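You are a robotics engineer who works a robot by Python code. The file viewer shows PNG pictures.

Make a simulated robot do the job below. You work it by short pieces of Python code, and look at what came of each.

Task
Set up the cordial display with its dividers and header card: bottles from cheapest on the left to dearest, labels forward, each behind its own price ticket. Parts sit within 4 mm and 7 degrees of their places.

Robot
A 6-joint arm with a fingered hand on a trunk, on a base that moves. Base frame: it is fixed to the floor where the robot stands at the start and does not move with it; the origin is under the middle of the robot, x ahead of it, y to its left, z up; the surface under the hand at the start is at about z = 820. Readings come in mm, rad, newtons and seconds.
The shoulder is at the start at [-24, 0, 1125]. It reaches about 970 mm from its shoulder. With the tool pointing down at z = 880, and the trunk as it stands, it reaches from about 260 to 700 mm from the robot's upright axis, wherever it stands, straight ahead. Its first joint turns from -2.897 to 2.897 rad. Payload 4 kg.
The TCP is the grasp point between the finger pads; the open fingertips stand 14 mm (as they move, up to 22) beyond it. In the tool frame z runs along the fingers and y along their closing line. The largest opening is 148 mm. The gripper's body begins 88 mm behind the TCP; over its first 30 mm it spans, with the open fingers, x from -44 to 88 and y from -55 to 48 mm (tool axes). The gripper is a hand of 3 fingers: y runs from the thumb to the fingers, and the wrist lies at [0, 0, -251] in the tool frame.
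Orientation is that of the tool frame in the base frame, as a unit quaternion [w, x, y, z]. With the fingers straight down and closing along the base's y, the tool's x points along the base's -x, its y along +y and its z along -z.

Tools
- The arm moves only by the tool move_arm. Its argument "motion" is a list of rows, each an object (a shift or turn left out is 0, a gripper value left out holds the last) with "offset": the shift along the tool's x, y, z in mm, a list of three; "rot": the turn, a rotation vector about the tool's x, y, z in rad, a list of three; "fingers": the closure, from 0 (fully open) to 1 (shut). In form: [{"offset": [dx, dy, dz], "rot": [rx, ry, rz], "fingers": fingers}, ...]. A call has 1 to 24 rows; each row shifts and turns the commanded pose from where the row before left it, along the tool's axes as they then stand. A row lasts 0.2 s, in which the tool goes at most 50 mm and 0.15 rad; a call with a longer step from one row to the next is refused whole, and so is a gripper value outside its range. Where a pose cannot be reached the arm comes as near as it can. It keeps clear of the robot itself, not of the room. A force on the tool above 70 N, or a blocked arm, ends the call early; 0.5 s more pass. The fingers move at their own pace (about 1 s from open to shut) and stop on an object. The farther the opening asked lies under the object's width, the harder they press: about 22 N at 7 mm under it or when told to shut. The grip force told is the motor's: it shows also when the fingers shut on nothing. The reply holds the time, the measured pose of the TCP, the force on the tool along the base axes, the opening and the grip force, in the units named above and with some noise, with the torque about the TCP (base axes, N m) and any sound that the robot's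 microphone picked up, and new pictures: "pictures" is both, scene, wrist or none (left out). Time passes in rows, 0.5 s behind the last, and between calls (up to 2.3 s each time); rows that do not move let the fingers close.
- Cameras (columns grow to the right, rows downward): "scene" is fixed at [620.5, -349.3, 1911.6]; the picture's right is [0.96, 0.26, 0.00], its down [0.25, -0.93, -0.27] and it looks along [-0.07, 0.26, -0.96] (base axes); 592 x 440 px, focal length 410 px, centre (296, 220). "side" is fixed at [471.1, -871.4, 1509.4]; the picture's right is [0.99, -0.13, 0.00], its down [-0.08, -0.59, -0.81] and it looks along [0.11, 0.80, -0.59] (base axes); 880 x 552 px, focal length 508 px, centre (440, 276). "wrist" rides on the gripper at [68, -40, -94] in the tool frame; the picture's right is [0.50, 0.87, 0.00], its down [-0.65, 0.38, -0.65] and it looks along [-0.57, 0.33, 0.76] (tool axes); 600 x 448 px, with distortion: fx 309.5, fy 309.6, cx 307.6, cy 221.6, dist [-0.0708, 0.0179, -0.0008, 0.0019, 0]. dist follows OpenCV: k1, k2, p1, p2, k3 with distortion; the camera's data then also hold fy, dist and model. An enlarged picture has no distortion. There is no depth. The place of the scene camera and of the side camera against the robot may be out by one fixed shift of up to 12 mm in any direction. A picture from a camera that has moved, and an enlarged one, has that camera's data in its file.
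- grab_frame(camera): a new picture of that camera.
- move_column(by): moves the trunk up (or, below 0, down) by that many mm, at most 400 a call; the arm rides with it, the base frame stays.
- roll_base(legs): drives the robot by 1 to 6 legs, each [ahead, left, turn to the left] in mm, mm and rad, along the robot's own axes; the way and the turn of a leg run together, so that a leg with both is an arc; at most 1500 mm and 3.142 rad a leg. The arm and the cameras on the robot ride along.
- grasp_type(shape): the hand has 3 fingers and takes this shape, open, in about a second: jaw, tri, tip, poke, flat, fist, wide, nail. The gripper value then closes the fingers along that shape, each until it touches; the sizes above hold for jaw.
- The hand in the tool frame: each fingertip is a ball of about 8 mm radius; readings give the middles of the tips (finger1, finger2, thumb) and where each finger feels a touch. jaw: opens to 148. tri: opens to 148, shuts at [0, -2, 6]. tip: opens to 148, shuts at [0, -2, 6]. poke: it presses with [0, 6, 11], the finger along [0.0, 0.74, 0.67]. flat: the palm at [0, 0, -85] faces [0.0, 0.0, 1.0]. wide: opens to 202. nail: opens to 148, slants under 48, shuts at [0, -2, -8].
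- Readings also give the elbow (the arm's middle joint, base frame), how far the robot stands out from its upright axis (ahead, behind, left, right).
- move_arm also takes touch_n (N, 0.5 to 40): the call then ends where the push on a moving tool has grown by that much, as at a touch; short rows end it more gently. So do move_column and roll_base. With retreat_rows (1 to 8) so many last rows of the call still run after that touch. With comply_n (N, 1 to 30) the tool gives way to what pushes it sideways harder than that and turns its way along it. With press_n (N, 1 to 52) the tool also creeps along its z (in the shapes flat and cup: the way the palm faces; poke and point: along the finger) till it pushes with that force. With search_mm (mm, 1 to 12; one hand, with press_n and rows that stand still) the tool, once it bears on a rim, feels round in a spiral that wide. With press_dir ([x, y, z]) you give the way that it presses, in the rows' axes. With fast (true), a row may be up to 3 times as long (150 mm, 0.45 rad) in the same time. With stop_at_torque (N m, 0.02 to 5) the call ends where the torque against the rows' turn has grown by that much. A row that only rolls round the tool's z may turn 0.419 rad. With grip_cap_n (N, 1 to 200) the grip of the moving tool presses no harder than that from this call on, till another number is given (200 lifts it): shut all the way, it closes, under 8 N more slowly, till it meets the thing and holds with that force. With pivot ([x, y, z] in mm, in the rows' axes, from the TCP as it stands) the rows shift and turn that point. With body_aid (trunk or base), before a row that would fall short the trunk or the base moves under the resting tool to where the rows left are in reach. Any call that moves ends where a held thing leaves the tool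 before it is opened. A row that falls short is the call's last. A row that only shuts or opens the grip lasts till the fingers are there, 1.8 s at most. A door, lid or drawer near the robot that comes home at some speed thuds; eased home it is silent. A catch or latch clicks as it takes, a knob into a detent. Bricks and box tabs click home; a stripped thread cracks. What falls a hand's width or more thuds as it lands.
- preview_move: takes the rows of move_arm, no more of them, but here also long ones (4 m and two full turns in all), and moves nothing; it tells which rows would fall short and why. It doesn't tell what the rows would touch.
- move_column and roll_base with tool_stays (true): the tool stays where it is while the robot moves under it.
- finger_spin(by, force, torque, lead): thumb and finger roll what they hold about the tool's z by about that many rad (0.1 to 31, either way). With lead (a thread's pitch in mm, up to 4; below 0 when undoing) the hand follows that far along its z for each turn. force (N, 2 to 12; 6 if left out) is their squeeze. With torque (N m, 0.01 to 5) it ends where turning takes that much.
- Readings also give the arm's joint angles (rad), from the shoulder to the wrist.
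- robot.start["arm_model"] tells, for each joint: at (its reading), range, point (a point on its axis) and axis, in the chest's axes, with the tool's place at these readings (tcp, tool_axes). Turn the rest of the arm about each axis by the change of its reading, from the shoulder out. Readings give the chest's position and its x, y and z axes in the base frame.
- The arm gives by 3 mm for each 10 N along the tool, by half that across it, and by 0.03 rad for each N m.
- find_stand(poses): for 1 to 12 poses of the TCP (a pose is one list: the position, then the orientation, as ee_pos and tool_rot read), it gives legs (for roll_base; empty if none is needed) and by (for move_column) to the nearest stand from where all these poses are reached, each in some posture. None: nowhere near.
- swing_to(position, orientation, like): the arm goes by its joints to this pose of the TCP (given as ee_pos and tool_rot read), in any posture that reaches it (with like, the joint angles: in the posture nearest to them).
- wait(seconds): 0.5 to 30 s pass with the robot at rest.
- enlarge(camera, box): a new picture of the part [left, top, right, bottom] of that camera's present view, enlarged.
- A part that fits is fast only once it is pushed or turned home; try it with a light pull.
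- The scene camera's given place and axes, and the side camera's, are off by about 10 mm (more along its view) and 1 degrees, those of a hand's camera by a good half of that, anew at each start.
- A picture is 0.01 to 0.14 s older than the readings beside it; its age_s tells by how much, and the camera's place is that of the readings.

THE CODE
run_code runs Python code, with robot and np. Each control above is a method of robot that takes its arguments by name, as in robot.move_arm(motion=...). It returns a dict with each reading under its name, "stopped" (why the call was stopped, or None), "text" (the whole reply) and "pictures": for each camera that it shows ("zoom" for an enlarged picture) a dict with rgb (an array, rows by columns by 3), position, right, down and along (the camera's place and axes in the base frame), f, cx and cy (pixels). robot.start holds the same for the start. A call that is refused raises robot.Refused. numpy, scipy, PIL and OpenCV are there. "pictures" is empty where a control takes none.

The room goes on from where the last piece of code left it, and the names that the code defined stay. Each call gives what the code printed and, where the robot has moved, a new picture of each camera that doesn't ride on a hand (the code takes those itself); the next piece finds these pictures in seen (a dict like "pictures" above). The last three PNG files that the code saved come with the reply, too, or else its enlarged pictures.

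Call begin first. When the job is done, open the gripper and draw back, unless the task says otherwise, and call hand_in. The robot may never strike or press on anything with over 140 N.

Request:
begin()

```text
The code runs in /workdir/runs/start0.
clock: 0.0
ee_pos: [407.2, 105.5, 1177.7]
tool_rot: [0.001, 0.0, 1.0, -0.001]
force: [-0.2, -0.1, -0.1]
moment: [-0.02, 0.02, 0.01]
finger_gap: 147.9
grasp_force: 0.1
shape: jaw
fingertips: [[71.5, 40.9, 6.3], [-70.7, 41.2, 6.1], [0.1, -82.1, 6.1]]
joint angles: [-0.267, 0.049, 0.0, 1.676, -0.037, 1.288, -1.297]
elbow: [77.7, 15.3, 1484.4]
trunk travel left (down, up): [-275.0, 42.0]
robot x, y, heading: [0.3, -1.6, 0.0]
stands out: [491.0, 278.0, 360.0, 260.0]
chest position: [-52.8, -1.2, 1128.9]
chest axes: [[0.9912, 0.0, -0.1322], [0.0, 1.0, 0.0], [0.1322, 0.0, 0.9912]]
at 0 s; pictures: scene, side
```

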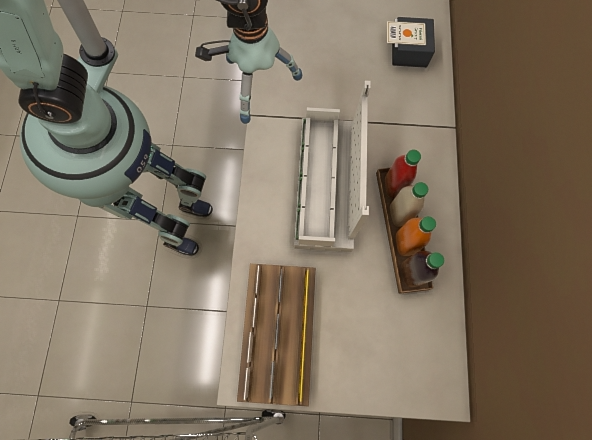

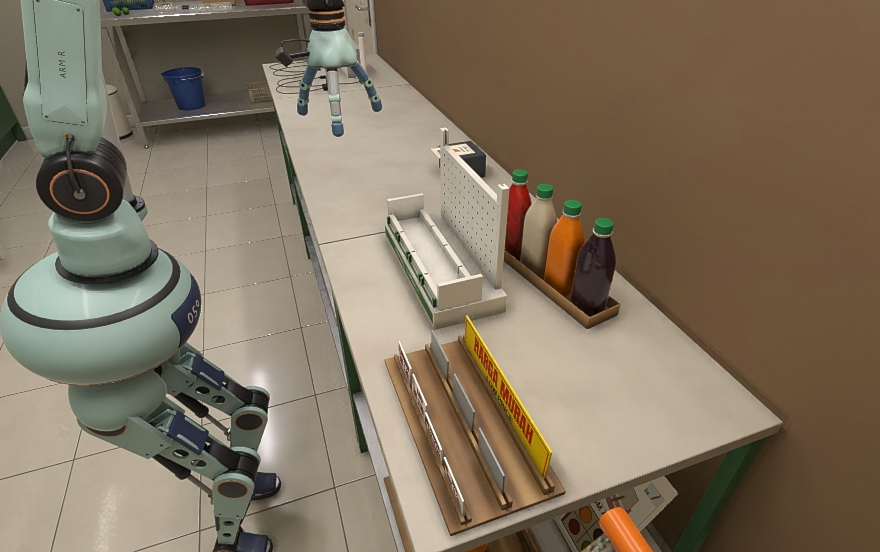

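```python
print(robot.start.keys())
print(robot.start["arm_model"])
from PIL import Image
def save(p,name):
    Image.fromarray(p['rgb'] if isinstance(p,dict) else p).save(name)
r=robot.enlarge(camera="scene",box=[270,70,460,260]); print(r['text']); save(r['pictures']['zoom'],'a.png')
r=robot.enlarge(camera="side",box=[360,110,640,340]); save(r['pictures']['zoom'],'b.png')
r=robot.enlarge(camera="side",box=[360,300,600,550]); save(r['pictures']['zoom'],'c.png')
print({k:v for k,v in r['pictures']['zoom'].items() if k!='rgb'}, r['pictures']['zoom']['rgb'].shape)
```

```text
dict_keys(['stopped', 'text', 'clock', 'ee_pos', 'tool_rot', 'force', 'moment', 'finger_gap', 'grasp_force', 'shape', 'fingertips', 'joint angles', 'elbow', 'trunk travel left (down, up)', 'robot x, y, heading', 'stands out', 'chest position', 'chest axes', 'pictures', 'arm_model'])
{'at': [-0.26651, 0.04852, 0.0, 1.67587, -0.03648, 1.28893, -1.29661], 'range': [[-2.86234, 2.86234], [-1.46608, 2.05949], [0.0, 0.0], [0.03491, 2.56563], [-2.86234, 2.86234], [-2.00713, 2.00713], [-3.00197, 3.00197]], 'point': [[30.0, 0.0, -167.5], [30.0, 0.0, 0.0], [35.3, 1.4, 112.2], [84.2, 14.8, 372.1], [195.2, 45.1, 392.8], [419.3, 106.3, 356.8], [428.5, 106.3, 287.4]], 'axis': [[0.0, 0.0, -1.0], [-0.2634, 0.9647, 0.0], [0.0, 0.0, 0.0], [-0.2634, 0.9647, 0.0], [0.9533, 0.2603, -0.153], [-0.2686, 0.9626, -0.036], [0.1328, 0.0, -0.9911]], 'slides': [False, False, False, False, False, False, False], 'tcp': [452.5, 106.3, 108.3], 'tool_axes': [[-0.9911, -0.0002, -0.1328], [-0.0002, 1.0, 0.0], [0.1328, 0.0, -0.9911]]}
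2.32 times; it has an f, cx and cy of its own
{'position': array([ 471.1, -871.4, 1509.4]), 'right': array([ 0.9914, -0.1306,  0.    ]), 'down': array([-0.0774, -0.5873, -0.8057]), 'along': array([ 0.1053,  0.7987, -0.5924]), 'f': 1122.9, 'cx': 351.7, 'cy': -53.0, 'age_s': 0.048} (552, 880, 3)
at 0 s; pictures: a.png, b.png, c.png
```

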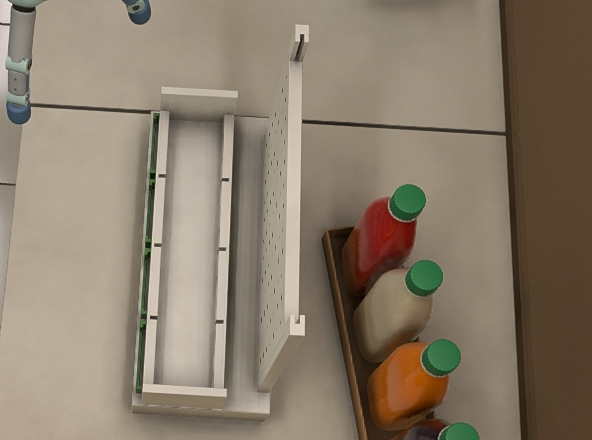

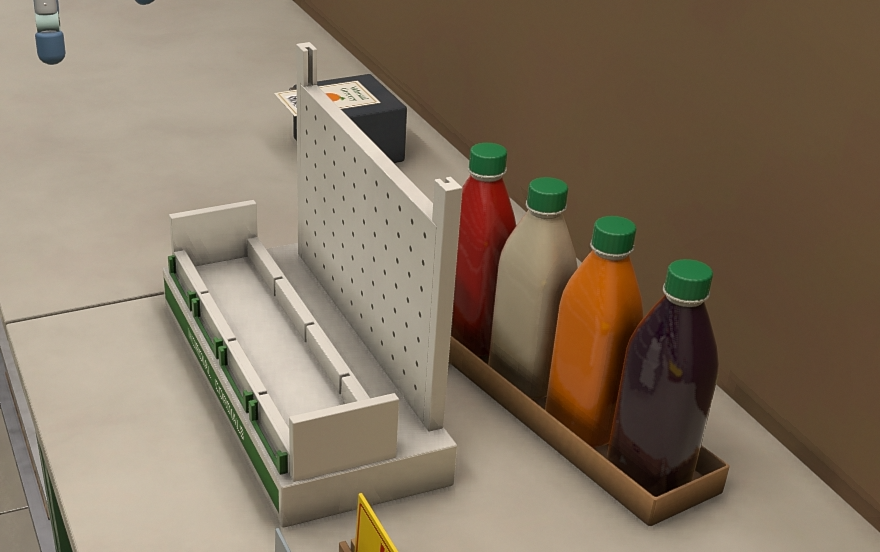

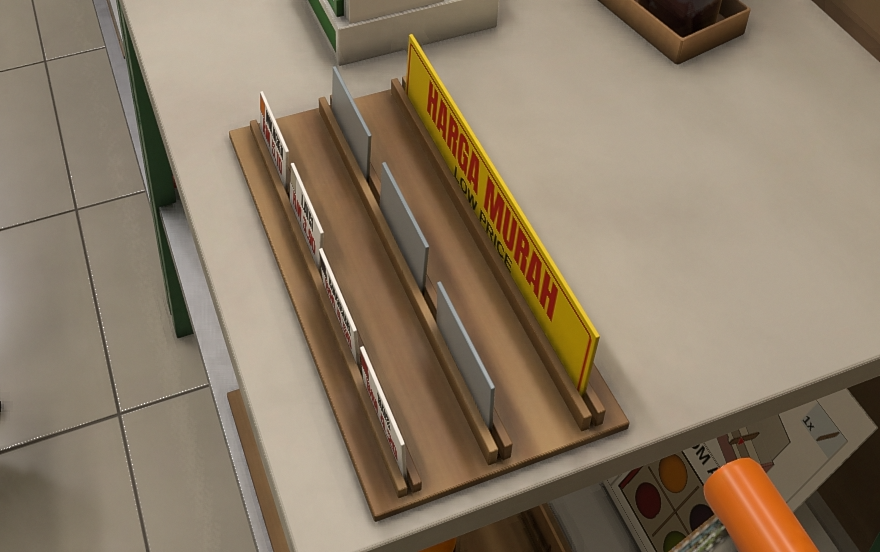

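```python
r=robot.grab_frame(camera="wrist"); w=r['pictures']['wrist']; save(w,'a.png'); print({k:v for k,v in w.items() if k!='rgb'})
r=robot.enlarge(camera="scene",box=[370,5,460,75]); save(r['pictures']['zoom'],'b.png')
r=robot.enlarge(camera="scene",box=[215,255,335,415]); save(r['pictures']['zoom'],'c.png')
```

```text
{'position': array([ 341.3,   67.6, 1270.9]), 'right': array([-5.011e-01,  8.654e-01, -3.000e-04]), 'down': array([0.6531, 0.3784, 0.6559]), 'along': array([ 0.5678,  0.3284, -0.7548]), 'f': 309.5, 'cx': 307.6, 'cy': 221.6, 'fy': 309.6, 'dist': array([-0.0708,  0.0179, -0.0008,  0.0019,  0.    ]), 'model': 'radial', 'age_s': 0.026}
at 0 s; pictures: a.png, b.png, c.png
```

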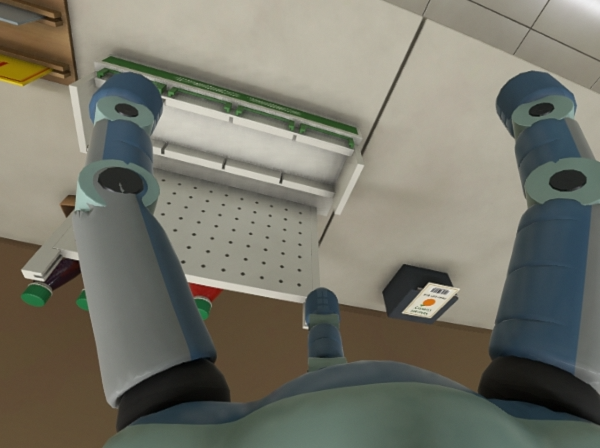

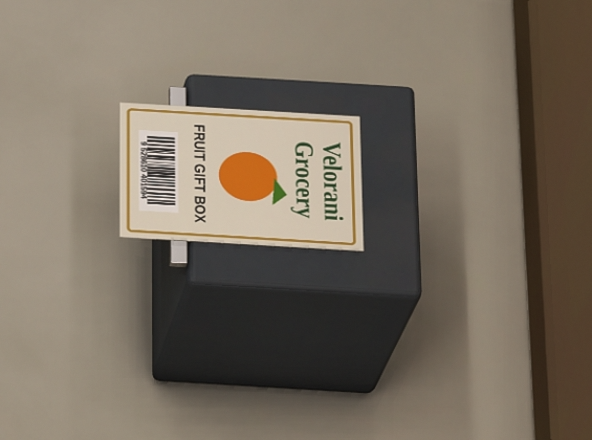

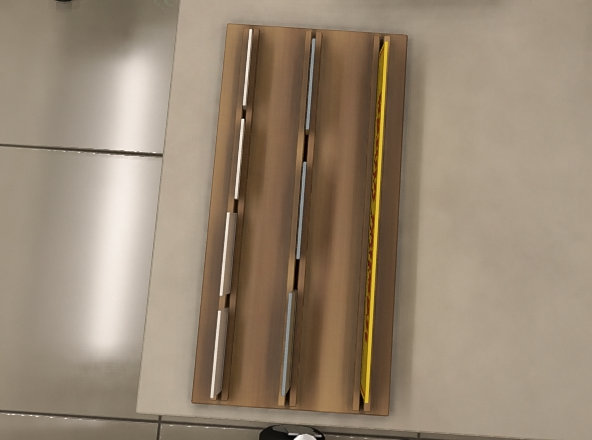

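```python
import cv2, json, pickle
from scipy.spatial.transform import Rotation as Rot
np.set_printoptions(precision=3, suppress=True, linewidth=150)
def q2R(q): return Rot.from_quat([q[1],q[2],q[3],q[0]]).as_matrix()
def R2q(R):
    q=Rot.from_matrix(R).as_quat(); return [q[3],q[0],q[1],q[2]]
def camR(c): return np.array([c['right'],c['down'],c['along']]).T
def ray(c,uv):
    u,v=uv
    if 'dist' in c and c.get('dist') is not None and np.any(c['dist']):
        K=np.array([[c['f'],0,c['cx']],[0,c.get('fy',c['f']),c['cy']],[0,0,1]])
        p=cv2.undistortPointsIter(np.array([[[u,v]]],float),K,np.array(c['dist']),None,None,(3,50,1e-9))[0,0]
        d=np.array([p[0],p[1],1])
    else:
        d=np.array([(u-c['cx'])/c['f'],(v-c['cy'])/c.get('fy',c['f']),1])
    d=camR(c)@d
    return np.array(c['position'],float), d/np.linalg.norm(d)
def proj(c,P):
    P=np.atleast_2d(P)
    X=(P-c['position'])@camR(c)
    x=X[:,0]/X[:,2]; y=X[:,1]/X[:,2]
    if 'dist' in c and c.get('dist') is not None:
        k1,k2,p1,p2,k3=c['dist']; r2=x*x+y*y; s=1+k1*r2+k2*r2*r2+k3*r2**3
        x,y=x*s+2*p1*x*y+p2*(r2+2*x*x), y*s+p1*(r2+2*y*y)+2*p2*x*y
    return np.c_[c['f']*x+c['cx'],c.get('fy',c['f'])*y+c['cy']]
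def onz(c,uv,z):
    o,d=ray(c,uv); return o+d*(z-o[2])/d[2]
def tri(obs):
    A=np.zeros((3,3));b=np.zeros(3)
    for c,uv in obs:
        o,d=ray(c,uv);M=np.eye(3)-np.outer(d,d);A+=M;b+=M@o
    P=np.linalg.solve(A,b)
    return P,[round(float(np.linalg.norm(np.cross(P-ray(c,uv)[0],ray(c,uv)[1]))),2) for c,uv in obs]
def Z(cam,box):
    return robot.enlarge(camera=cam,box=[int(b) for b in box])['pictures']['zoom']
s1=Z("scene",[270,70,460,260]); d1=Z("side",[360,110,640,340]); d2=Z("side",[360,300,600,550]); s2=Z("scene",[215,255,335,415])
S0=robot.start['pictures']['scene']; D0=robot.start['pictures']['side']
for n,a,b in [('postL top',(302,29),(306,46)),('postR top',(297,327),(447,184)),('endL front top',(162,90),(170,215)),('endL back top',(237,93),(256,203)),
 ('endR front top',(143,389),(291,420)),('endR back top',(226,393),(397,397)),('base FR top',(132,405),(280,486)),('base BR top',(270,413),(455,446)),
 ('cap red',(407,200),(488,150)),('cap cream',(425,275),(548,187)),('cap orange',(442,355),(614,226))]:
    print(n,*tri([(s1,a),(d1,b)]))
for n,a,b in [('hdr L',(386,41),(412,35)),('hdr R',(367,403),(598,335)),('div1 L',(313,38),(336,67)),('div3 R',(285,395),(493,388)),('t1 L',(250,29),(262,92)),('t4 R',(213,397),(403,443)),('rack FL',(227,24),(230,131)),('rack FR',(192,403),(376,517)),('rack BR',(388,415),(628,425))]:
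    print(n,*tri([(s2,a),(d2,b)]))
print(tri([(S0,(435,260)),(d1,(689,270))]))
```

```text
postL top [ 628.594  224.489 1101.113] [3.65, 3.65]
postR top [ 691.25   -75.132 1103.672] [2.88, 2.88]
endL front top [492.568 218.704 937.8  ] [3.91, 3.91]
endL back top [578.606 238.769 935.403] [2.08, 2.08]
endR front top [ 566.476 -128.72   937.903] [1.35, 1.35]
endR back top [ 652.553 -110.171  938.318] [0.51, 0.51]
base FR top [ 556.403 -136.155  878.587] [1.19, 1.19]
base BR top [ 706.308 -104.513  878.644] [1.24, 1.24]
cap red [ 773.633  101.743 1044.727] [2.14, 2.14]
cap cream [ 806.471   29.735 1042.048] [1.62, 1.62]
cap orange [ 837.064  -45.959 1043.241] [1.13, 1.13]
hdr L [ 608.702 -195.555  915.39 ] [0.58, 0.58]
hdr R [ 670.383 -486.447  918.961] [1.48, 1.48]
div1 L [ 544.798 -207.925  899.537] [1.1, 1.1]
div3 R [ 603.826 -500.977  899.69 ] [1.27, 1.27]
t1 L [ 485.044 -212.878  884.139] [0.53, 0.53]
t4 R [ 545.985 -520.487  886.264] [1.67, 1.67]
rack FL [ 456.641 -208.115  839.135] [0.75, 0.75]
rack FR [ 527.086 -537.931  839.951] [2.58, 2.58]
rack BR [ 694.97  -501.896  841.433] [2.08, 2.08]
(array([ 866.525, -123.381, 1045.438]), [0.02, 0.02])
at 0 s; pictures: 009_zoom.png, 010_zoom.png, 011_zoom.png
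```

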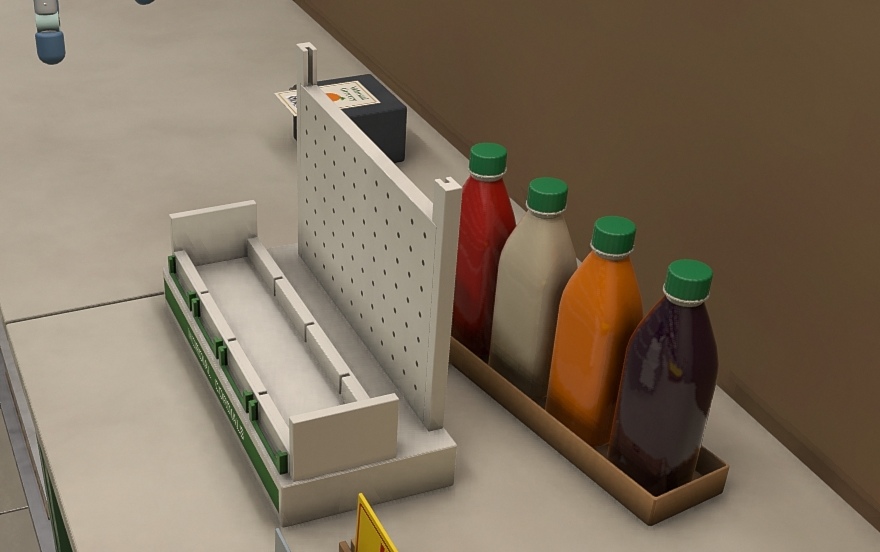

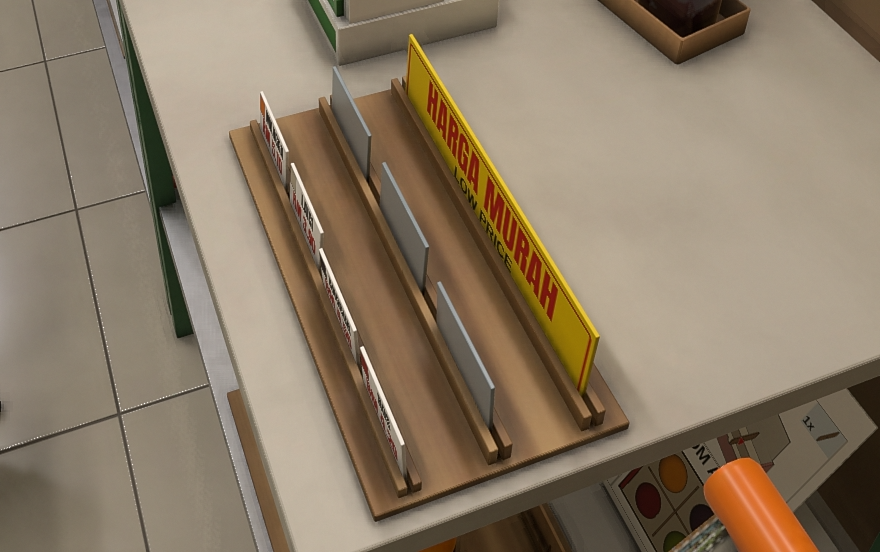

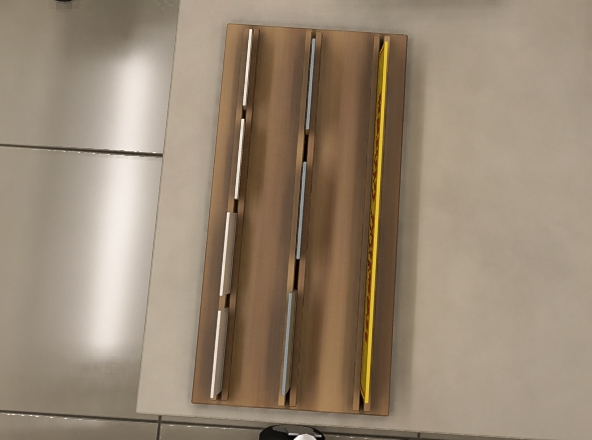

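```python
for uv in [(246,117),(219,404),(470,421),(455,127),(252,20)]:
    print(uv,onz(S0,uv,826))
for uv in [(212,208),(197,247)]:
    print('foot',onz(S0,uv,30))
print('knee',tri([(S0,(193,182)),(D0,(250,420))]), tri([(S0,(172,230)),(D0,(232,487))]))
print('belly',tri([(S0,(150,165)),(D0,(200,305))]))
print(tri([(S0,(219,404)),(D0,(420,560))]),tri([(S0,(470,421)),(D0,(783,424))]),tri([(S0,(246,117)),(D0,(317,244))]))
a=Z("scene",[0,0,300,280]); b=Z("side",[0,200,480,552]); c=Z("side",[0,0,420,260])
```

```text
(246, 117) [314.805 209.106 826.   ]
(219, 404) [ 482.206 -556.723  826.   ]
(470, 421) [1079.547 -432.882  826.   ]
(455, 127) [916.2   339.401 826.   ]
(252, 20) [231.507 543.666 826.   ]
foot [ 77.143 108.846  30.   ]
foot [ 69.92 -91.14  30.  ]
knee (array([ 47.277, 128.347, 306.068]), [2.71, 2.71]) (array([ 41.823, -92.634, 324.781]), [4.18, 4.18])
belly (array([ 97.667, -15.504, 846.237]), [6.87, 6.87])
(array([ 484.097, -557.684,  823.438]), [2.26, 2.26]) (array([1076.546, -433.445,  839.603]), [2.96, 2.96]) (array([313.806, 204.563, 836.176]), [3.72, 3.72])
at 0 s; pictures: 012_zoom.png, 013_zoom.png, 014_zoom.png
```

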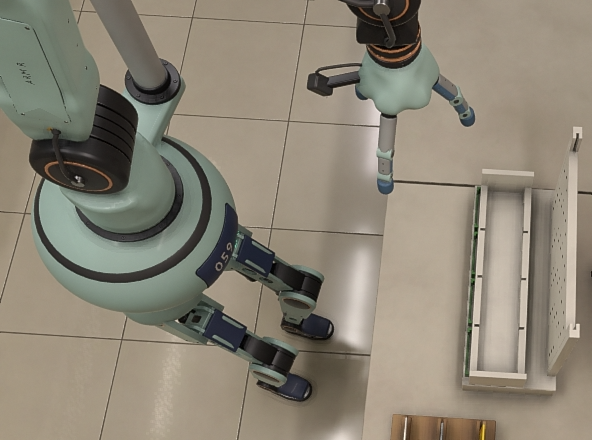

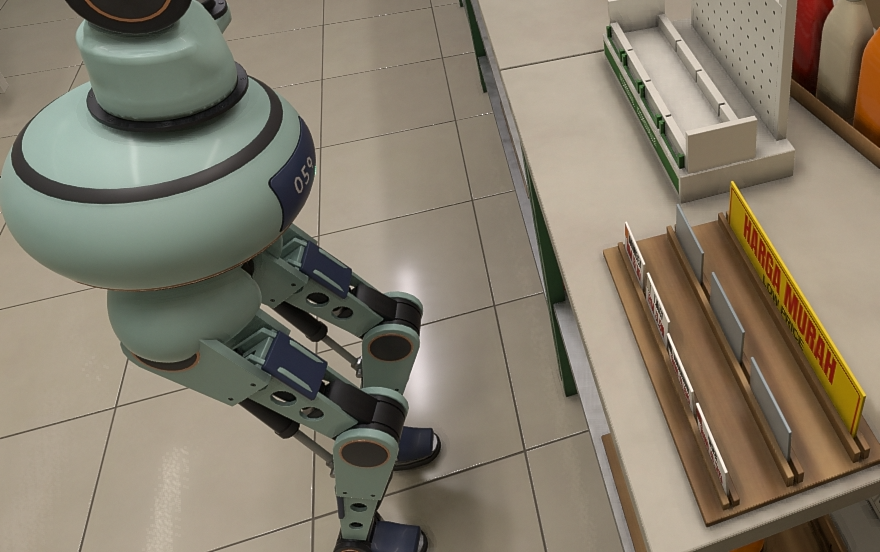

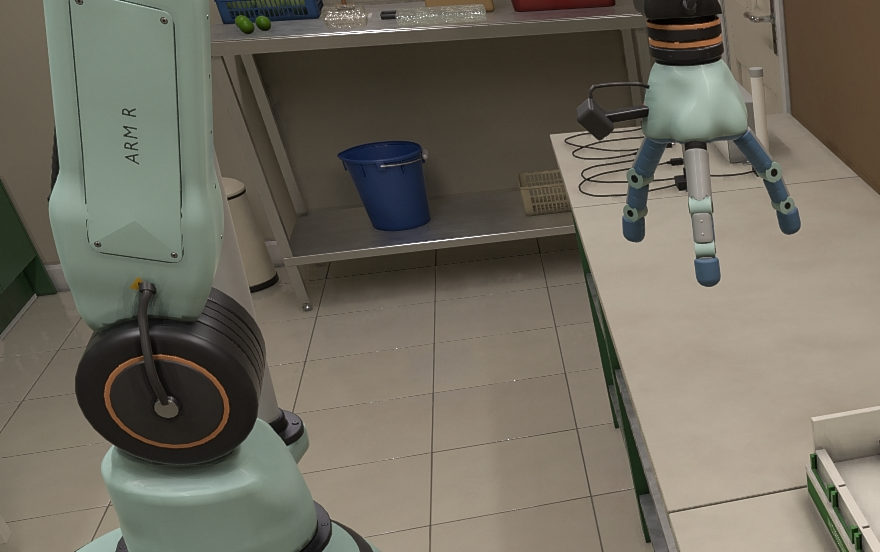

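```python
def brief(r):
    print({k:(np.round(r[k],2).tolist() if r[k] is not None and not isinstance(r[k],str) else r[k]) for k in ['stopped','ee_pos','force','moment','finger_gap','grasp_force'] if k in r})
ims=[]
for shape in ['jaw','tip','nail']:
    r=robot.grasp_type(shape=shape)
    for f in [0.5,0.7,0.8,0.9,1.0]:
        r=robot.move_arm(motion=[{"fingers":f}])
        print(shape,f,r['finger_gap'],r['fingertips'],r['grasp_force'])
        if f==0.8:
            ims.append(robot.enlarge(camera="side",box=[260,20,400,150])['pictures']['zoom']['rgb'][::2,::2])
            ims.append(robot.grab_frame(camera="wrist")['pictures']['wrist']['rgb'])
print(r['text'])
save(np.hstack(ims[0::2]),'a.png'); save(np.hstack(ims[1::2]),'b.png')
```

```text
jaw 0.5 72.4 [[38.0, 21.8, 6.1], [-38.1, 22.4, 5.7], [-0.4, -45.0, 6.2]] 0.1
jaw 0.7 43.8 [[25.8, 15.2, 5.2], [-25.8, 14.4, 5.3], [0.3, -29.8, 6.1]] 0.1
jaw 0.8 28.0 [[17.4, 10.1, 5.4], [-17.5, 9.4, 4.3], [0.2, -21.7, 5.1]] 0.0
jaw 0.9 13.9 [[11.8, 5.9, 5.0], [-11.2, 6.4, 5.0], [0.3, -13.6, 5.2]] 0.0
jaw 1.0 0.0 [[5.3, 2.5, 5.8], [-5.0, 3.2, 5.7], [-0.1, -6.3, 5.9]] 22.1
tip 0.5 72.4 [[37.8, 21.8, 5.6], [-37.8, 21.5, 6.7], [0.1, -44.3, 5.4]] 0.1
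tip 0.7 40.3 [[20.1, 10.5, 4.4], [-20.4, 10.6, 4.5], [-0.2, -25.6, 5.5]] 0.1
tip 0.8 28.0 [[18.1, 9.8, 5.4], [-18.0, 9.6, 5.2], [0.4, -22.2, 5.8]] 0.0
tip 0.9 12.9 [[9.1, 5.1, 3.6], [-8.4, 4.9, 4.4], [0.1, -11.7, 4.2]] 0.1
tip 1.0 0.0 [[4.9, 3.2, 5.8], [-4.7, 4.0, 6.7], [0.1, -5.1, 5.8]] 22.2
nail 0.5 73.7 [[39.9, 21.8, 5.5], [-39.2, 22.0, 5.8], [-0.2, -45.2, 5.8]] 0.1
nail 0.7 42.8 [[24.8, 15.1, -7.9], [-25.1, 14.7, -7.5], [0.1, -29.8, -8.0]] 0.0
nail 0.8 28.9 [[19.0, 10.3, -9.7], [-18.6, 9.7, -8.9], [-0.4, -21.4, -9.6]] 0.0
nail 0.9 14.7 [[11.5, 7.4, -8.9], [-11.7, 7.1, -8.3], [0.5, -15.0, -9.2]] 0.0
nail 1.0 0.0 [[6.4, 4.8, -8.1], [-5.4, 2.9, -8.4], [-0.4, -5.9, -8.0]] 22.1
clock: 23.0
ee_pos: [407.2, 105.5, 1177.7]
tool_rot: [0.001, 0.0, 1.0, -0.001]
force: [0.0, 0.7, -0.5]
mean force: [-0.1, -0.22, -0.04]
moment: [-0.02, -0.01, 0.0]
finger_gap: 0.0
grasp_force: 22.1
shape: nail
fingertips: [[6.4, 4.8, -8.1], [-5.4, 2.9, -8.4], [-0.4, -5.9, -8.0]]
joint angles: [-0.267, 0.049, 0.0, 1.676, -0.037, 1.288, -1.297]
elbow: [77.7, 15.3, 1484.4]
joints allow a turn about the tool's z of: [4.189, -1.571]
trunk travel left (down, up): [-275.0, 42.0]
robot x, y, heading: [0.3, -1.6, 0.0]
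stands out: [467.0, 278.0, 360.0, 260.0]
chest position: [-52.8, -1.2, 1128.9]
chest axes: [[0.9912, 0.0, -0.1322], [0.0, 1.0, 0.0], [0.1322, 0.0, 0.9912]]
at 23 s; pictures: scene, side, a.png, b.png
```

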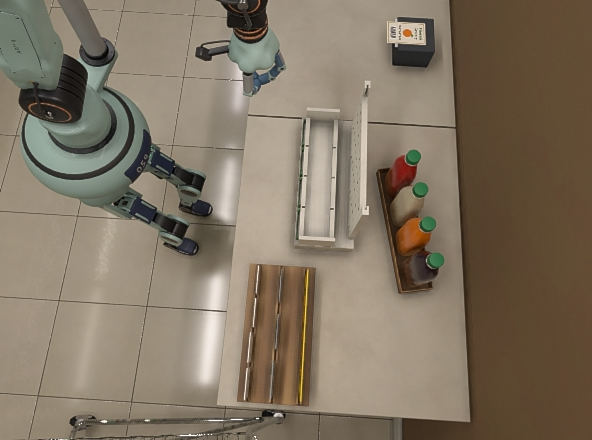

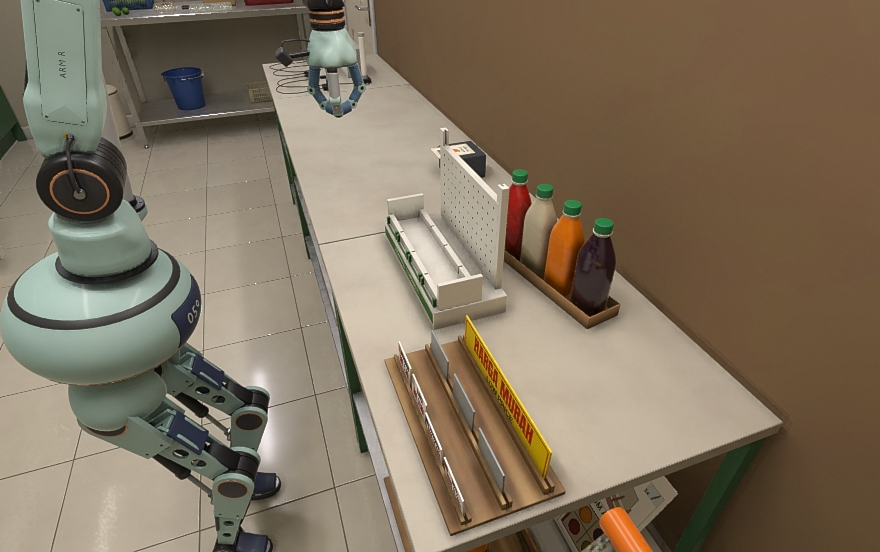

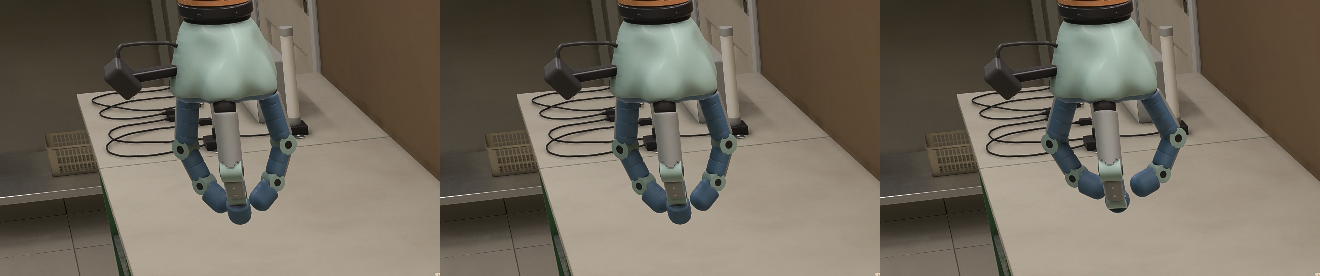

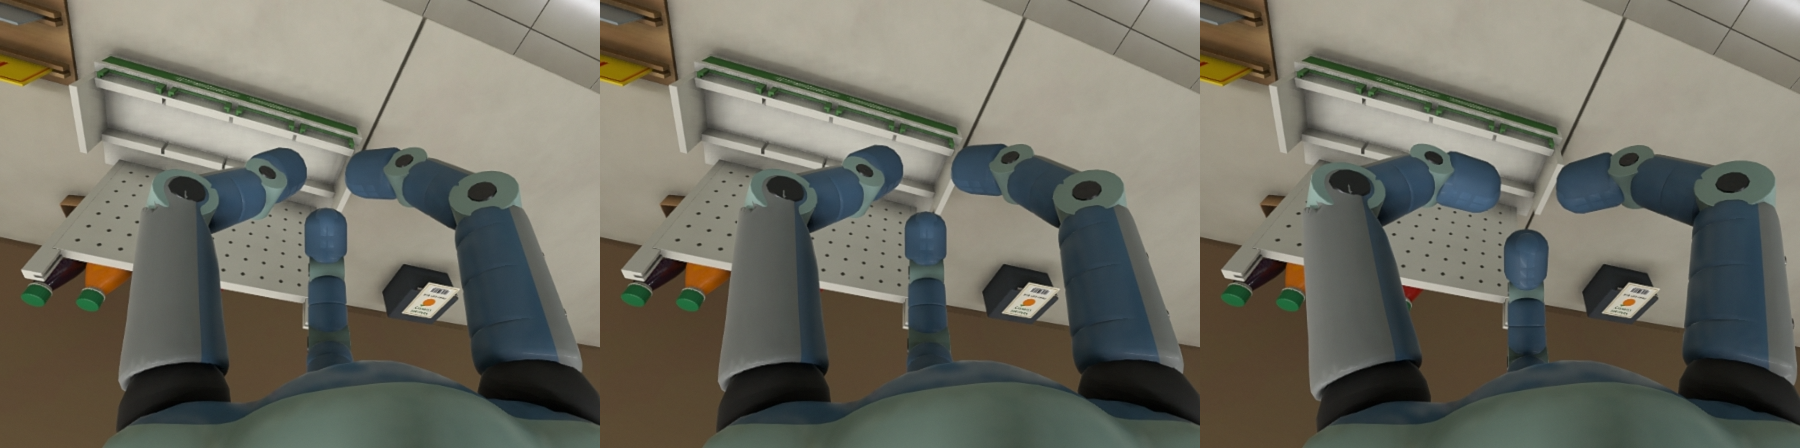

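```python
r=robot.grasp_type(shape="jaw")
r=robot.roll_base(legs=[[0,0,0.213],[100,-230,0]])
print(r['text'])
last=r
```

```text
clock: 27.7
ee_pos: [523.2, -14.2, 1177.1]
tool_rot: [0.0, -0.104, 0.995, 0.0]
force: [0.3, 0.1, 0.5]
moment: [0.04, 0.01, -0.02]
finger_gap: 146.5
grasp_force: 0.0
shape: jaw
fingertips: [[71.1, 41.0, 6.3], [-70.7, 41.0, 6.6], [-0.4, -81.7, 6.2]]
joint angles: [-0.267, 0.049, 0.0, 1.676, -0.037, 1.288, -1.297]
elbow: [218.9, -170.0, 1485.1]
trunk travel left (down, up): [-275.0, 42.0]
robot x, y, heading: [145.3, -199.5, 0.206]
stands out: [492.0, 278.0, 360.0, 260.0]
chest position: [93.4, -212.7, 1129.3]
chest axes: [[0.9701, 0.2034, -0.1323], [-0.2052, 0.9787, 0.0002], [0.1295, 0.0269, 0.9912]]
at 28 s; pictures: scene, side
```

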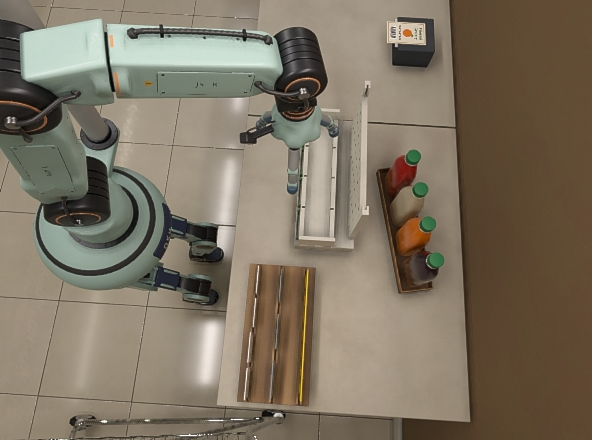

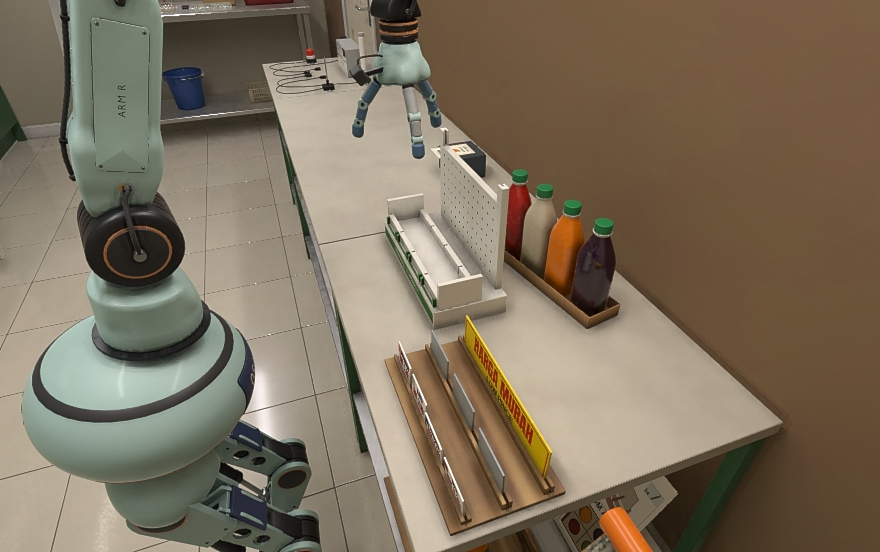

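```python
TH=0.213
def Rz(a): return Rot.from_rotvec([0,0,a]).as_matrix()
def Rx(a): return Rot.from_rotvec([a,0,0]).as_matrix()
def Ry(a): return Rot.from_rotvec([0,a,0]).as_matrix()
RW=Rz(TH)   # work frame (u ahead, v left, z) -> base
RD=np.diag([-1.,1,-1])
def Rt(yawdeg): return Rz(np.radians(yawdeg))@RD
def pose(r=None):
    r=r or last
    return RW.T@np.array(r['ee_pos'],float), RW.T@q2R(r['tool_rot'])
def st(r=None,tag=''):
    r=r or last
    p,R=pose(r)
    e=Rot.from_matrix(R@RD.T).as_euler('zyx',degrees=True)
    print(tag,'p',np.round(p,1),'ypr',np.round(e,1),'F',np.round(RW.T@np.array(r['force']),1),'M',np.round(RW.T@np.array(r['moment']),2),'gap',r['finger_gap'],'g',r['grasp_force'],'stop',r['stopped'])
    for l in r['text'].split('\n'):
        if any(k in l.lower() for k in ['sound','heard','touch','click','thud','short','micro']): print('   ',l)
def mv(rows,**kw):
    global last
    last=robot.move_arm(motion=rows,**kw); return last
def rows_to(p0,R0,p1,R1,step=40,astep=0.13,nmin=1):
    rv=Rot.from_matrix(R0.T@R1).as_rotvec()
    n=max(nmin,int(np.ceil(np.linalg.norm(p1-p0)/step)),int(np.ceil(np.linalg.norm(rv)/astep)))
    rows=[];R=R0
    for i in range(n):
        rows.append({"offset":(R.T@(p1-p0)/n).tolist(),"rot":(rv/n).tolist()})
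        R=R@Rot.from_rotvec(rv/n).as_matrix()
    return rows
def goto(p,R=None,step=40,astep=0.13,fingers=None,fix=0,**kw):
    p0,R0=pose()
    p=np.array(p,float); R=R0 if R is None else R
    rows=rows_to(p0,R0,p,R,step,astep)
    if fingers is not None: rows[0]['fingers']=fingers
    for i in range(0,len(rows),24):
        r=mv(rows[i:i+24],**kw)
        if r['stopped']: print('STOPPED',r['stopped']); return r
    for k in range(fix):
        p0,R0=pose()
        if np.linalg.norm(p-p0)>0.3 or np.linalg.norm(Rot.from_matrix(R0.T@R).as_rotvec())>0.004:
            r=mv(rows_to(p0,R0,p,R,step,astep),**kw)
    return r
def rel(d,step=40,**kw):
    p0,R0=pose(); d=np.array(d,float)
    n=max(1,int(np.ceil(np.linalg.norm(d)/step)))
    rows=[{"offset":(R0.T@d/n).tolist()} for i in range(n)]
    for i in range(0,len(rows),24):
        r=mv(rows[i:i+24],**kw)
        if r['stopped']: break
    return r
def toW(c):
    c=dict(c)
    for k in ['position','right','down','along']: c[k]=RW.T@np.array(c[k],float)
    return c
PICS={}
def shot(name,cam='wrist',box=None):
    if box is None: c=robot.grab_frame(camera=cam)['pictures'][cam]
    else: c=robot.enlarge(camera=cam,box=[int(b) for b in box])['pictures']['zoom']
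    c=toW(c); c['tool']=pose(); c['cam']=cam; PICS[name]=c; return c
def preview(p,R):
    p0,R0=pose()
    r=robot.preview_move(motion=rows_to(p0,R0,np.array(p,float),R,200,0.5)); print(r['text'])
st()
preview([400,-330,1100],Rt(0))
goto([430,-300,1150],Rt(0)); st()
goto([430,-460,1000],Rt(-30)); st()
print(last['text'])
save(shot('r1'),'a.png')
```

```text
p [ 508.4 -124.5 1177.1] ypr [-0.3  0.  -0. ] F [0.3 0.  0.5] M [ 0.04  0.   -0.02] gap 146.5 g 0.0 stop None
every row is in reach
fingertips at the last pose, as now bent (base frame): [[383.0, -212.0, 1094.0], [522.0, -182.0, 1094.0], [478.0, -317.0, 1094.0]]
 p [ 429.7 -300.4 1147.9] ypr [-0.3  0.  -0. ] F [-0.4  0.1 -0.6] M [0.01 0.03 0.  ] gap 146.5 g 0.1 stop None
 p [ 433.6 -460.7 1001. ] ypr [-29.9  -0.    0.1] F [0.2 0.4 0. ] M [-0.01 -0.01 -0.01] gap 146.5 g 0.0 stop None
clock: 31.0
ee_pos: [521.2, -358.6, 1001.0]
tool_rot: [0.0, 0.154, 0.988, 0.001]
force: [0.1, 0.4, 0.0]
moment: [-0.01, -0.01, -0.01]
finger_gap: 146.5
grasp_force: 0.0
shape: jaw
fingertips: [[71.1, 41.0, 6.3], [-70.7, 41.0, 6.6], [-0.4, -81.7, 6.2]]
joint angles: [0.597, 0.215, 0.0, 2.028, 0.108, 0.792, -1.726]
elbow: [273.4, -240.8, 1463.2]
joints allow a turn about the tool's z of: [4.712, -1.222]
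trunk travel left (down, up): [-275.0, 42.0]
robot x, y, heading: [145.4, -199.6, 0.206]
stands out: [427.0, 278.0, 361.0, 314.0]
chest position: [93.1, -212.3, 1129.3]
chest axes: [[0.9701, 0.2034, -0.1321], [-0.2052, 0.9787, -0.0003], [0.1292, 0.0274, 0.9912]]
at 31 s; pictures: scene, side, a.png
```

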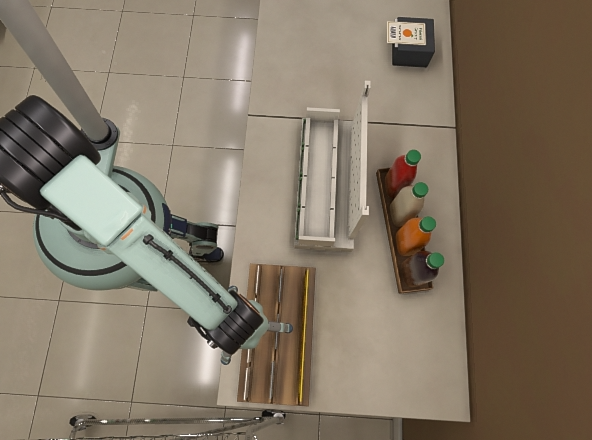

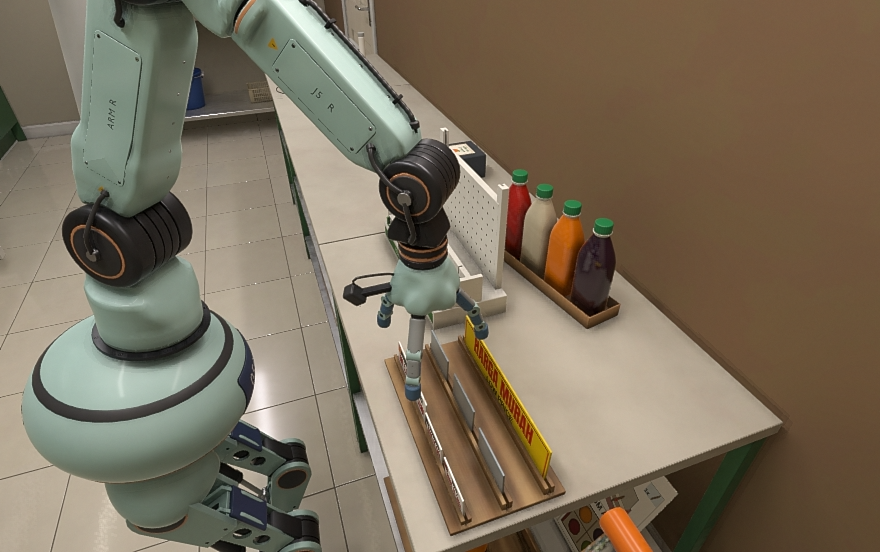

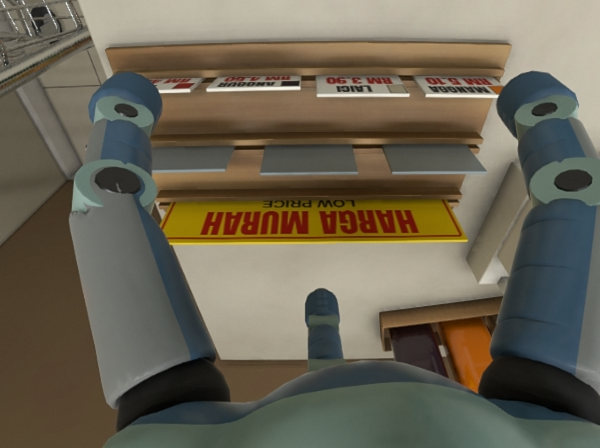

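```python
goto([345,-470,1000],Rt(-30)); 
goto([345,-470,935],Rt(-30)); st()
c=shot('r2'); save(c,'a.png')
P=proj(c,[[429,-310,870],[429,-625,870],[429,-468,870]]); print(P)
a=shot('r2a',box=[P[1,0]-20,P[2,1]-60,P[2,0]+10,P[2,1]+60]); b=shot('r2b',box=[P[2,0]-10,P[2,1]-60,P[0,0]+20,P[2,1]+60])
save(np.ascontiguousarray(a['rgb'][::-1,::-1]),'b.png'); save(np.ascontiguousarray(b['rgb'][::-1,::-1]),'c.png')
```

```text
p [ 343.4 -473.4  934.4] ypr [-30.3   0.4  -0.1] F [-0.7  0.1 -0.4] M [-0.01  0.01  0.03] gap 146.5 g 0.0 stop None
[[525.517 251.068]
 [109.193 252.906]
 [316.053 253.046]]
at 33 s; pictures: scene, side, a.png, b.png, c.png
```

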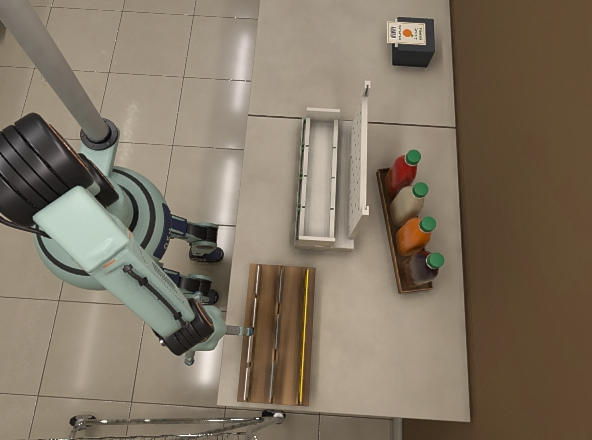

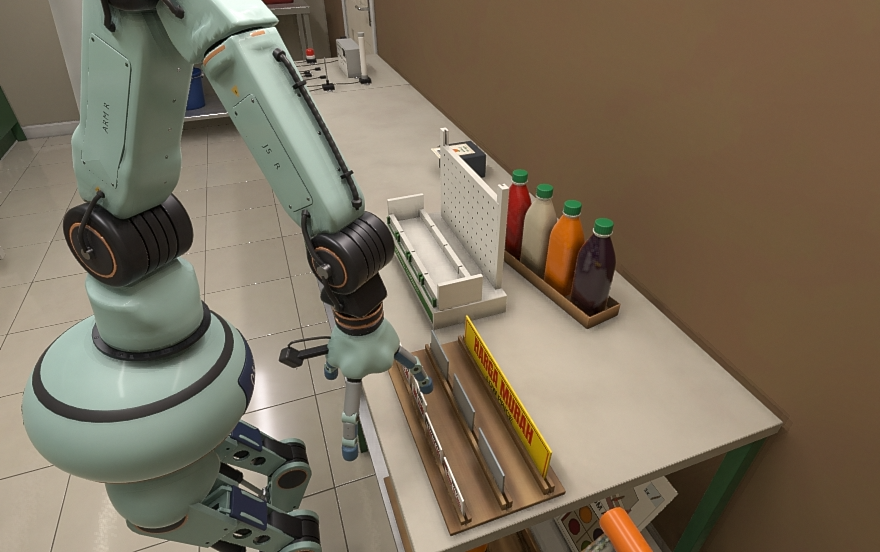

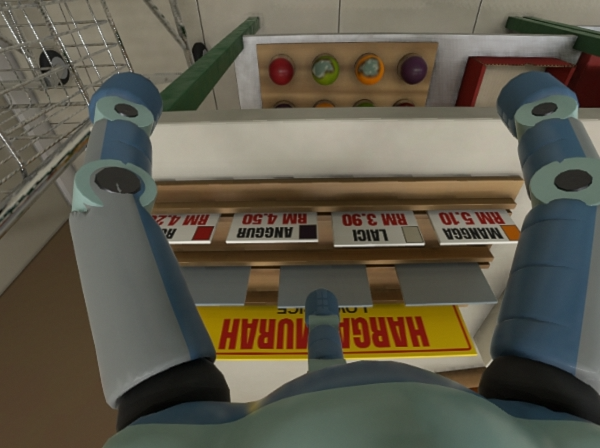

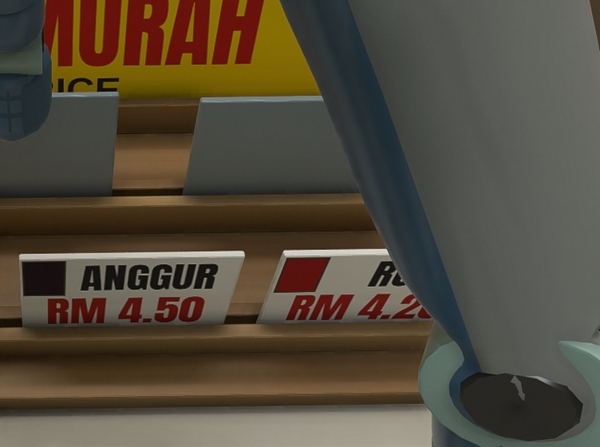

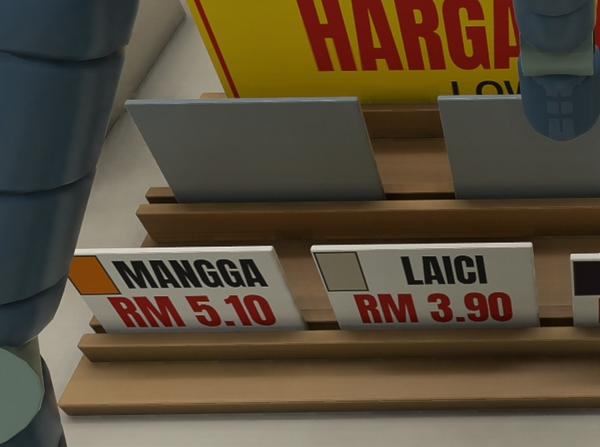

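```python
goto([350,-570,935],Rt(-30)); st()
c=shot('r3'); save(np.ascontiguousarray(c['rgb'][::-1,::-1]),'a.png')
goto([350,-570,1000],Rt(-30)); 
goto([480,-560,1000],Rt(-78)); st()
c=shot('r4'); save(c,'b.png')
goto([480,-380,1000],Rt(-78)); st()
c=shot('r5'); save(c,'c.png')
```

```text
p [ 351.1 -566.5  935.1] ypr [-30.1  -0.1   0.2] F [ 0.6 -0.1  0.1] M [-0.01  0.    0.  ] gap 146.5 g 0.0 stop None
 p [ 482.3 -561.8  998.8] ypr [-78.3   0.2  -0.1] F [ 0.   0.5 -0.5] M [ 0.01 -0.01 -0.01] gap 146.5 g 0.1 stop None
 p [ 476.7 -380.2 1001.6] ypr [-77.7  -0.   -0.3] F [ 0.3  1.2 -1. ] M [0.01 0.02 0.  ] gap 146.5 g 0.1 stop None
at 38 s; pictures: scene, side, a.png, b.png, c.png
```

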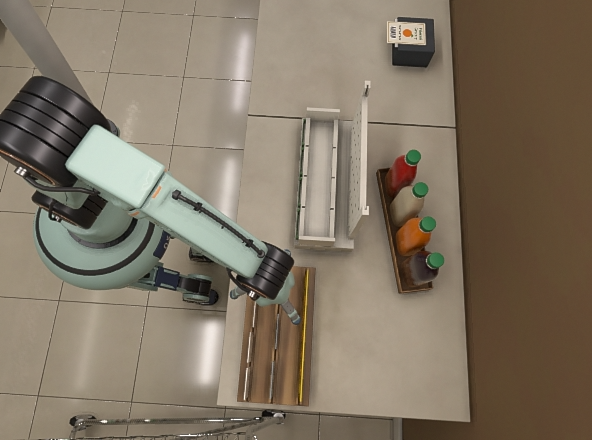

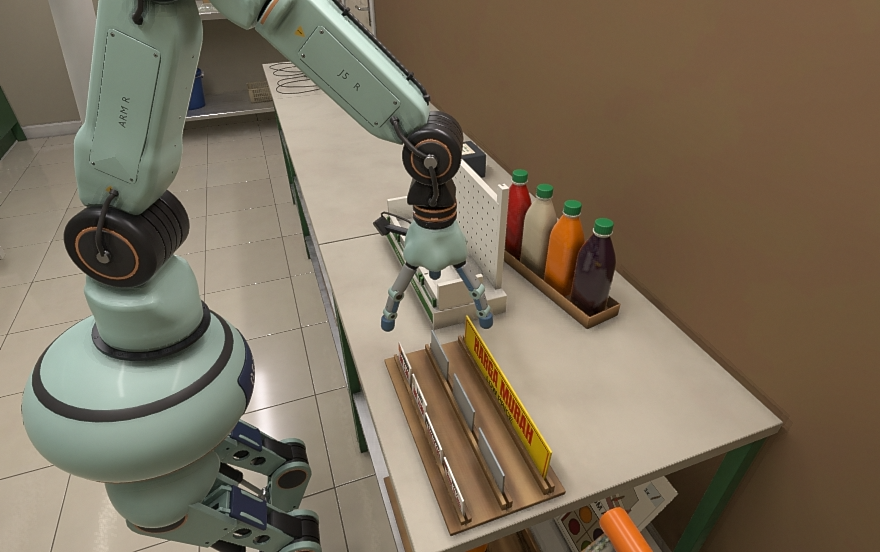

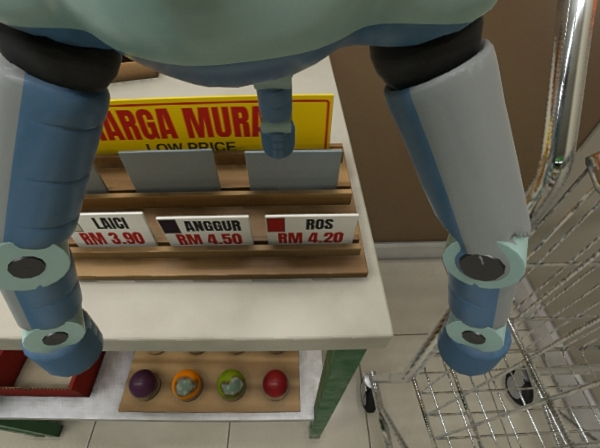

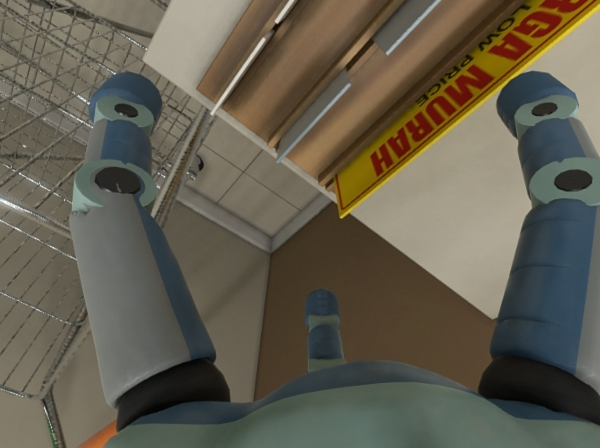

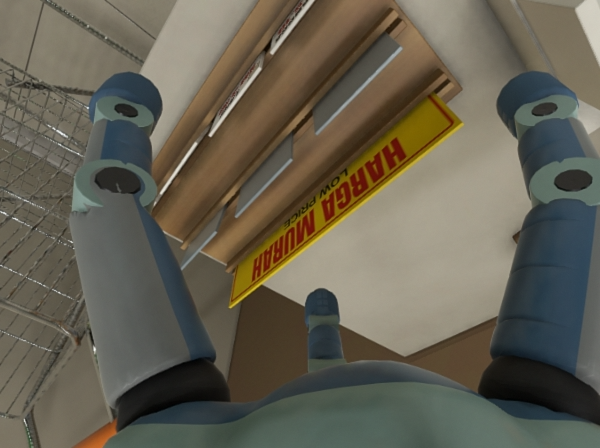

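```python
def flip(c): return np.ascontiguousarray((c['rgb'] if isinstance(c,dict) else c)[::-1,::-1])
goto([460,-380,1030],Rt(-78))
goto([470,-160,1030],Rt(-30)); 
goto([470,-160,970],Rt(-30)); st()
c=shot('d1'); save(flip(c),'a.png')
c=shot('d1z',box=[150,80,490,335]); save(flip(c),'b.png')
goto([470,20,970],Rt(-30)); st()
c=shot('d2'); 
c=shot('d2z',box=[150,80,490,335]); save(flip(c),'c.png')
```

```text
p [ 470.3 -160.9  968.7] ypr [-29.9   0.3  -0.1] F [0.2 0.3 0.3] M [0.02 0.01 0.  ] gap 146.5 g 0.0 stop None
 p [471.1  21.5 969.2] ypr [-30.   -0.3   0. ] F [-0.7 -0.9 -0.6] M [0.01 0.02 0.  ] gap 146.5 g 0.1 stop None
at 43 s; pictures: scene, side, a.png, b.png, c.png
```

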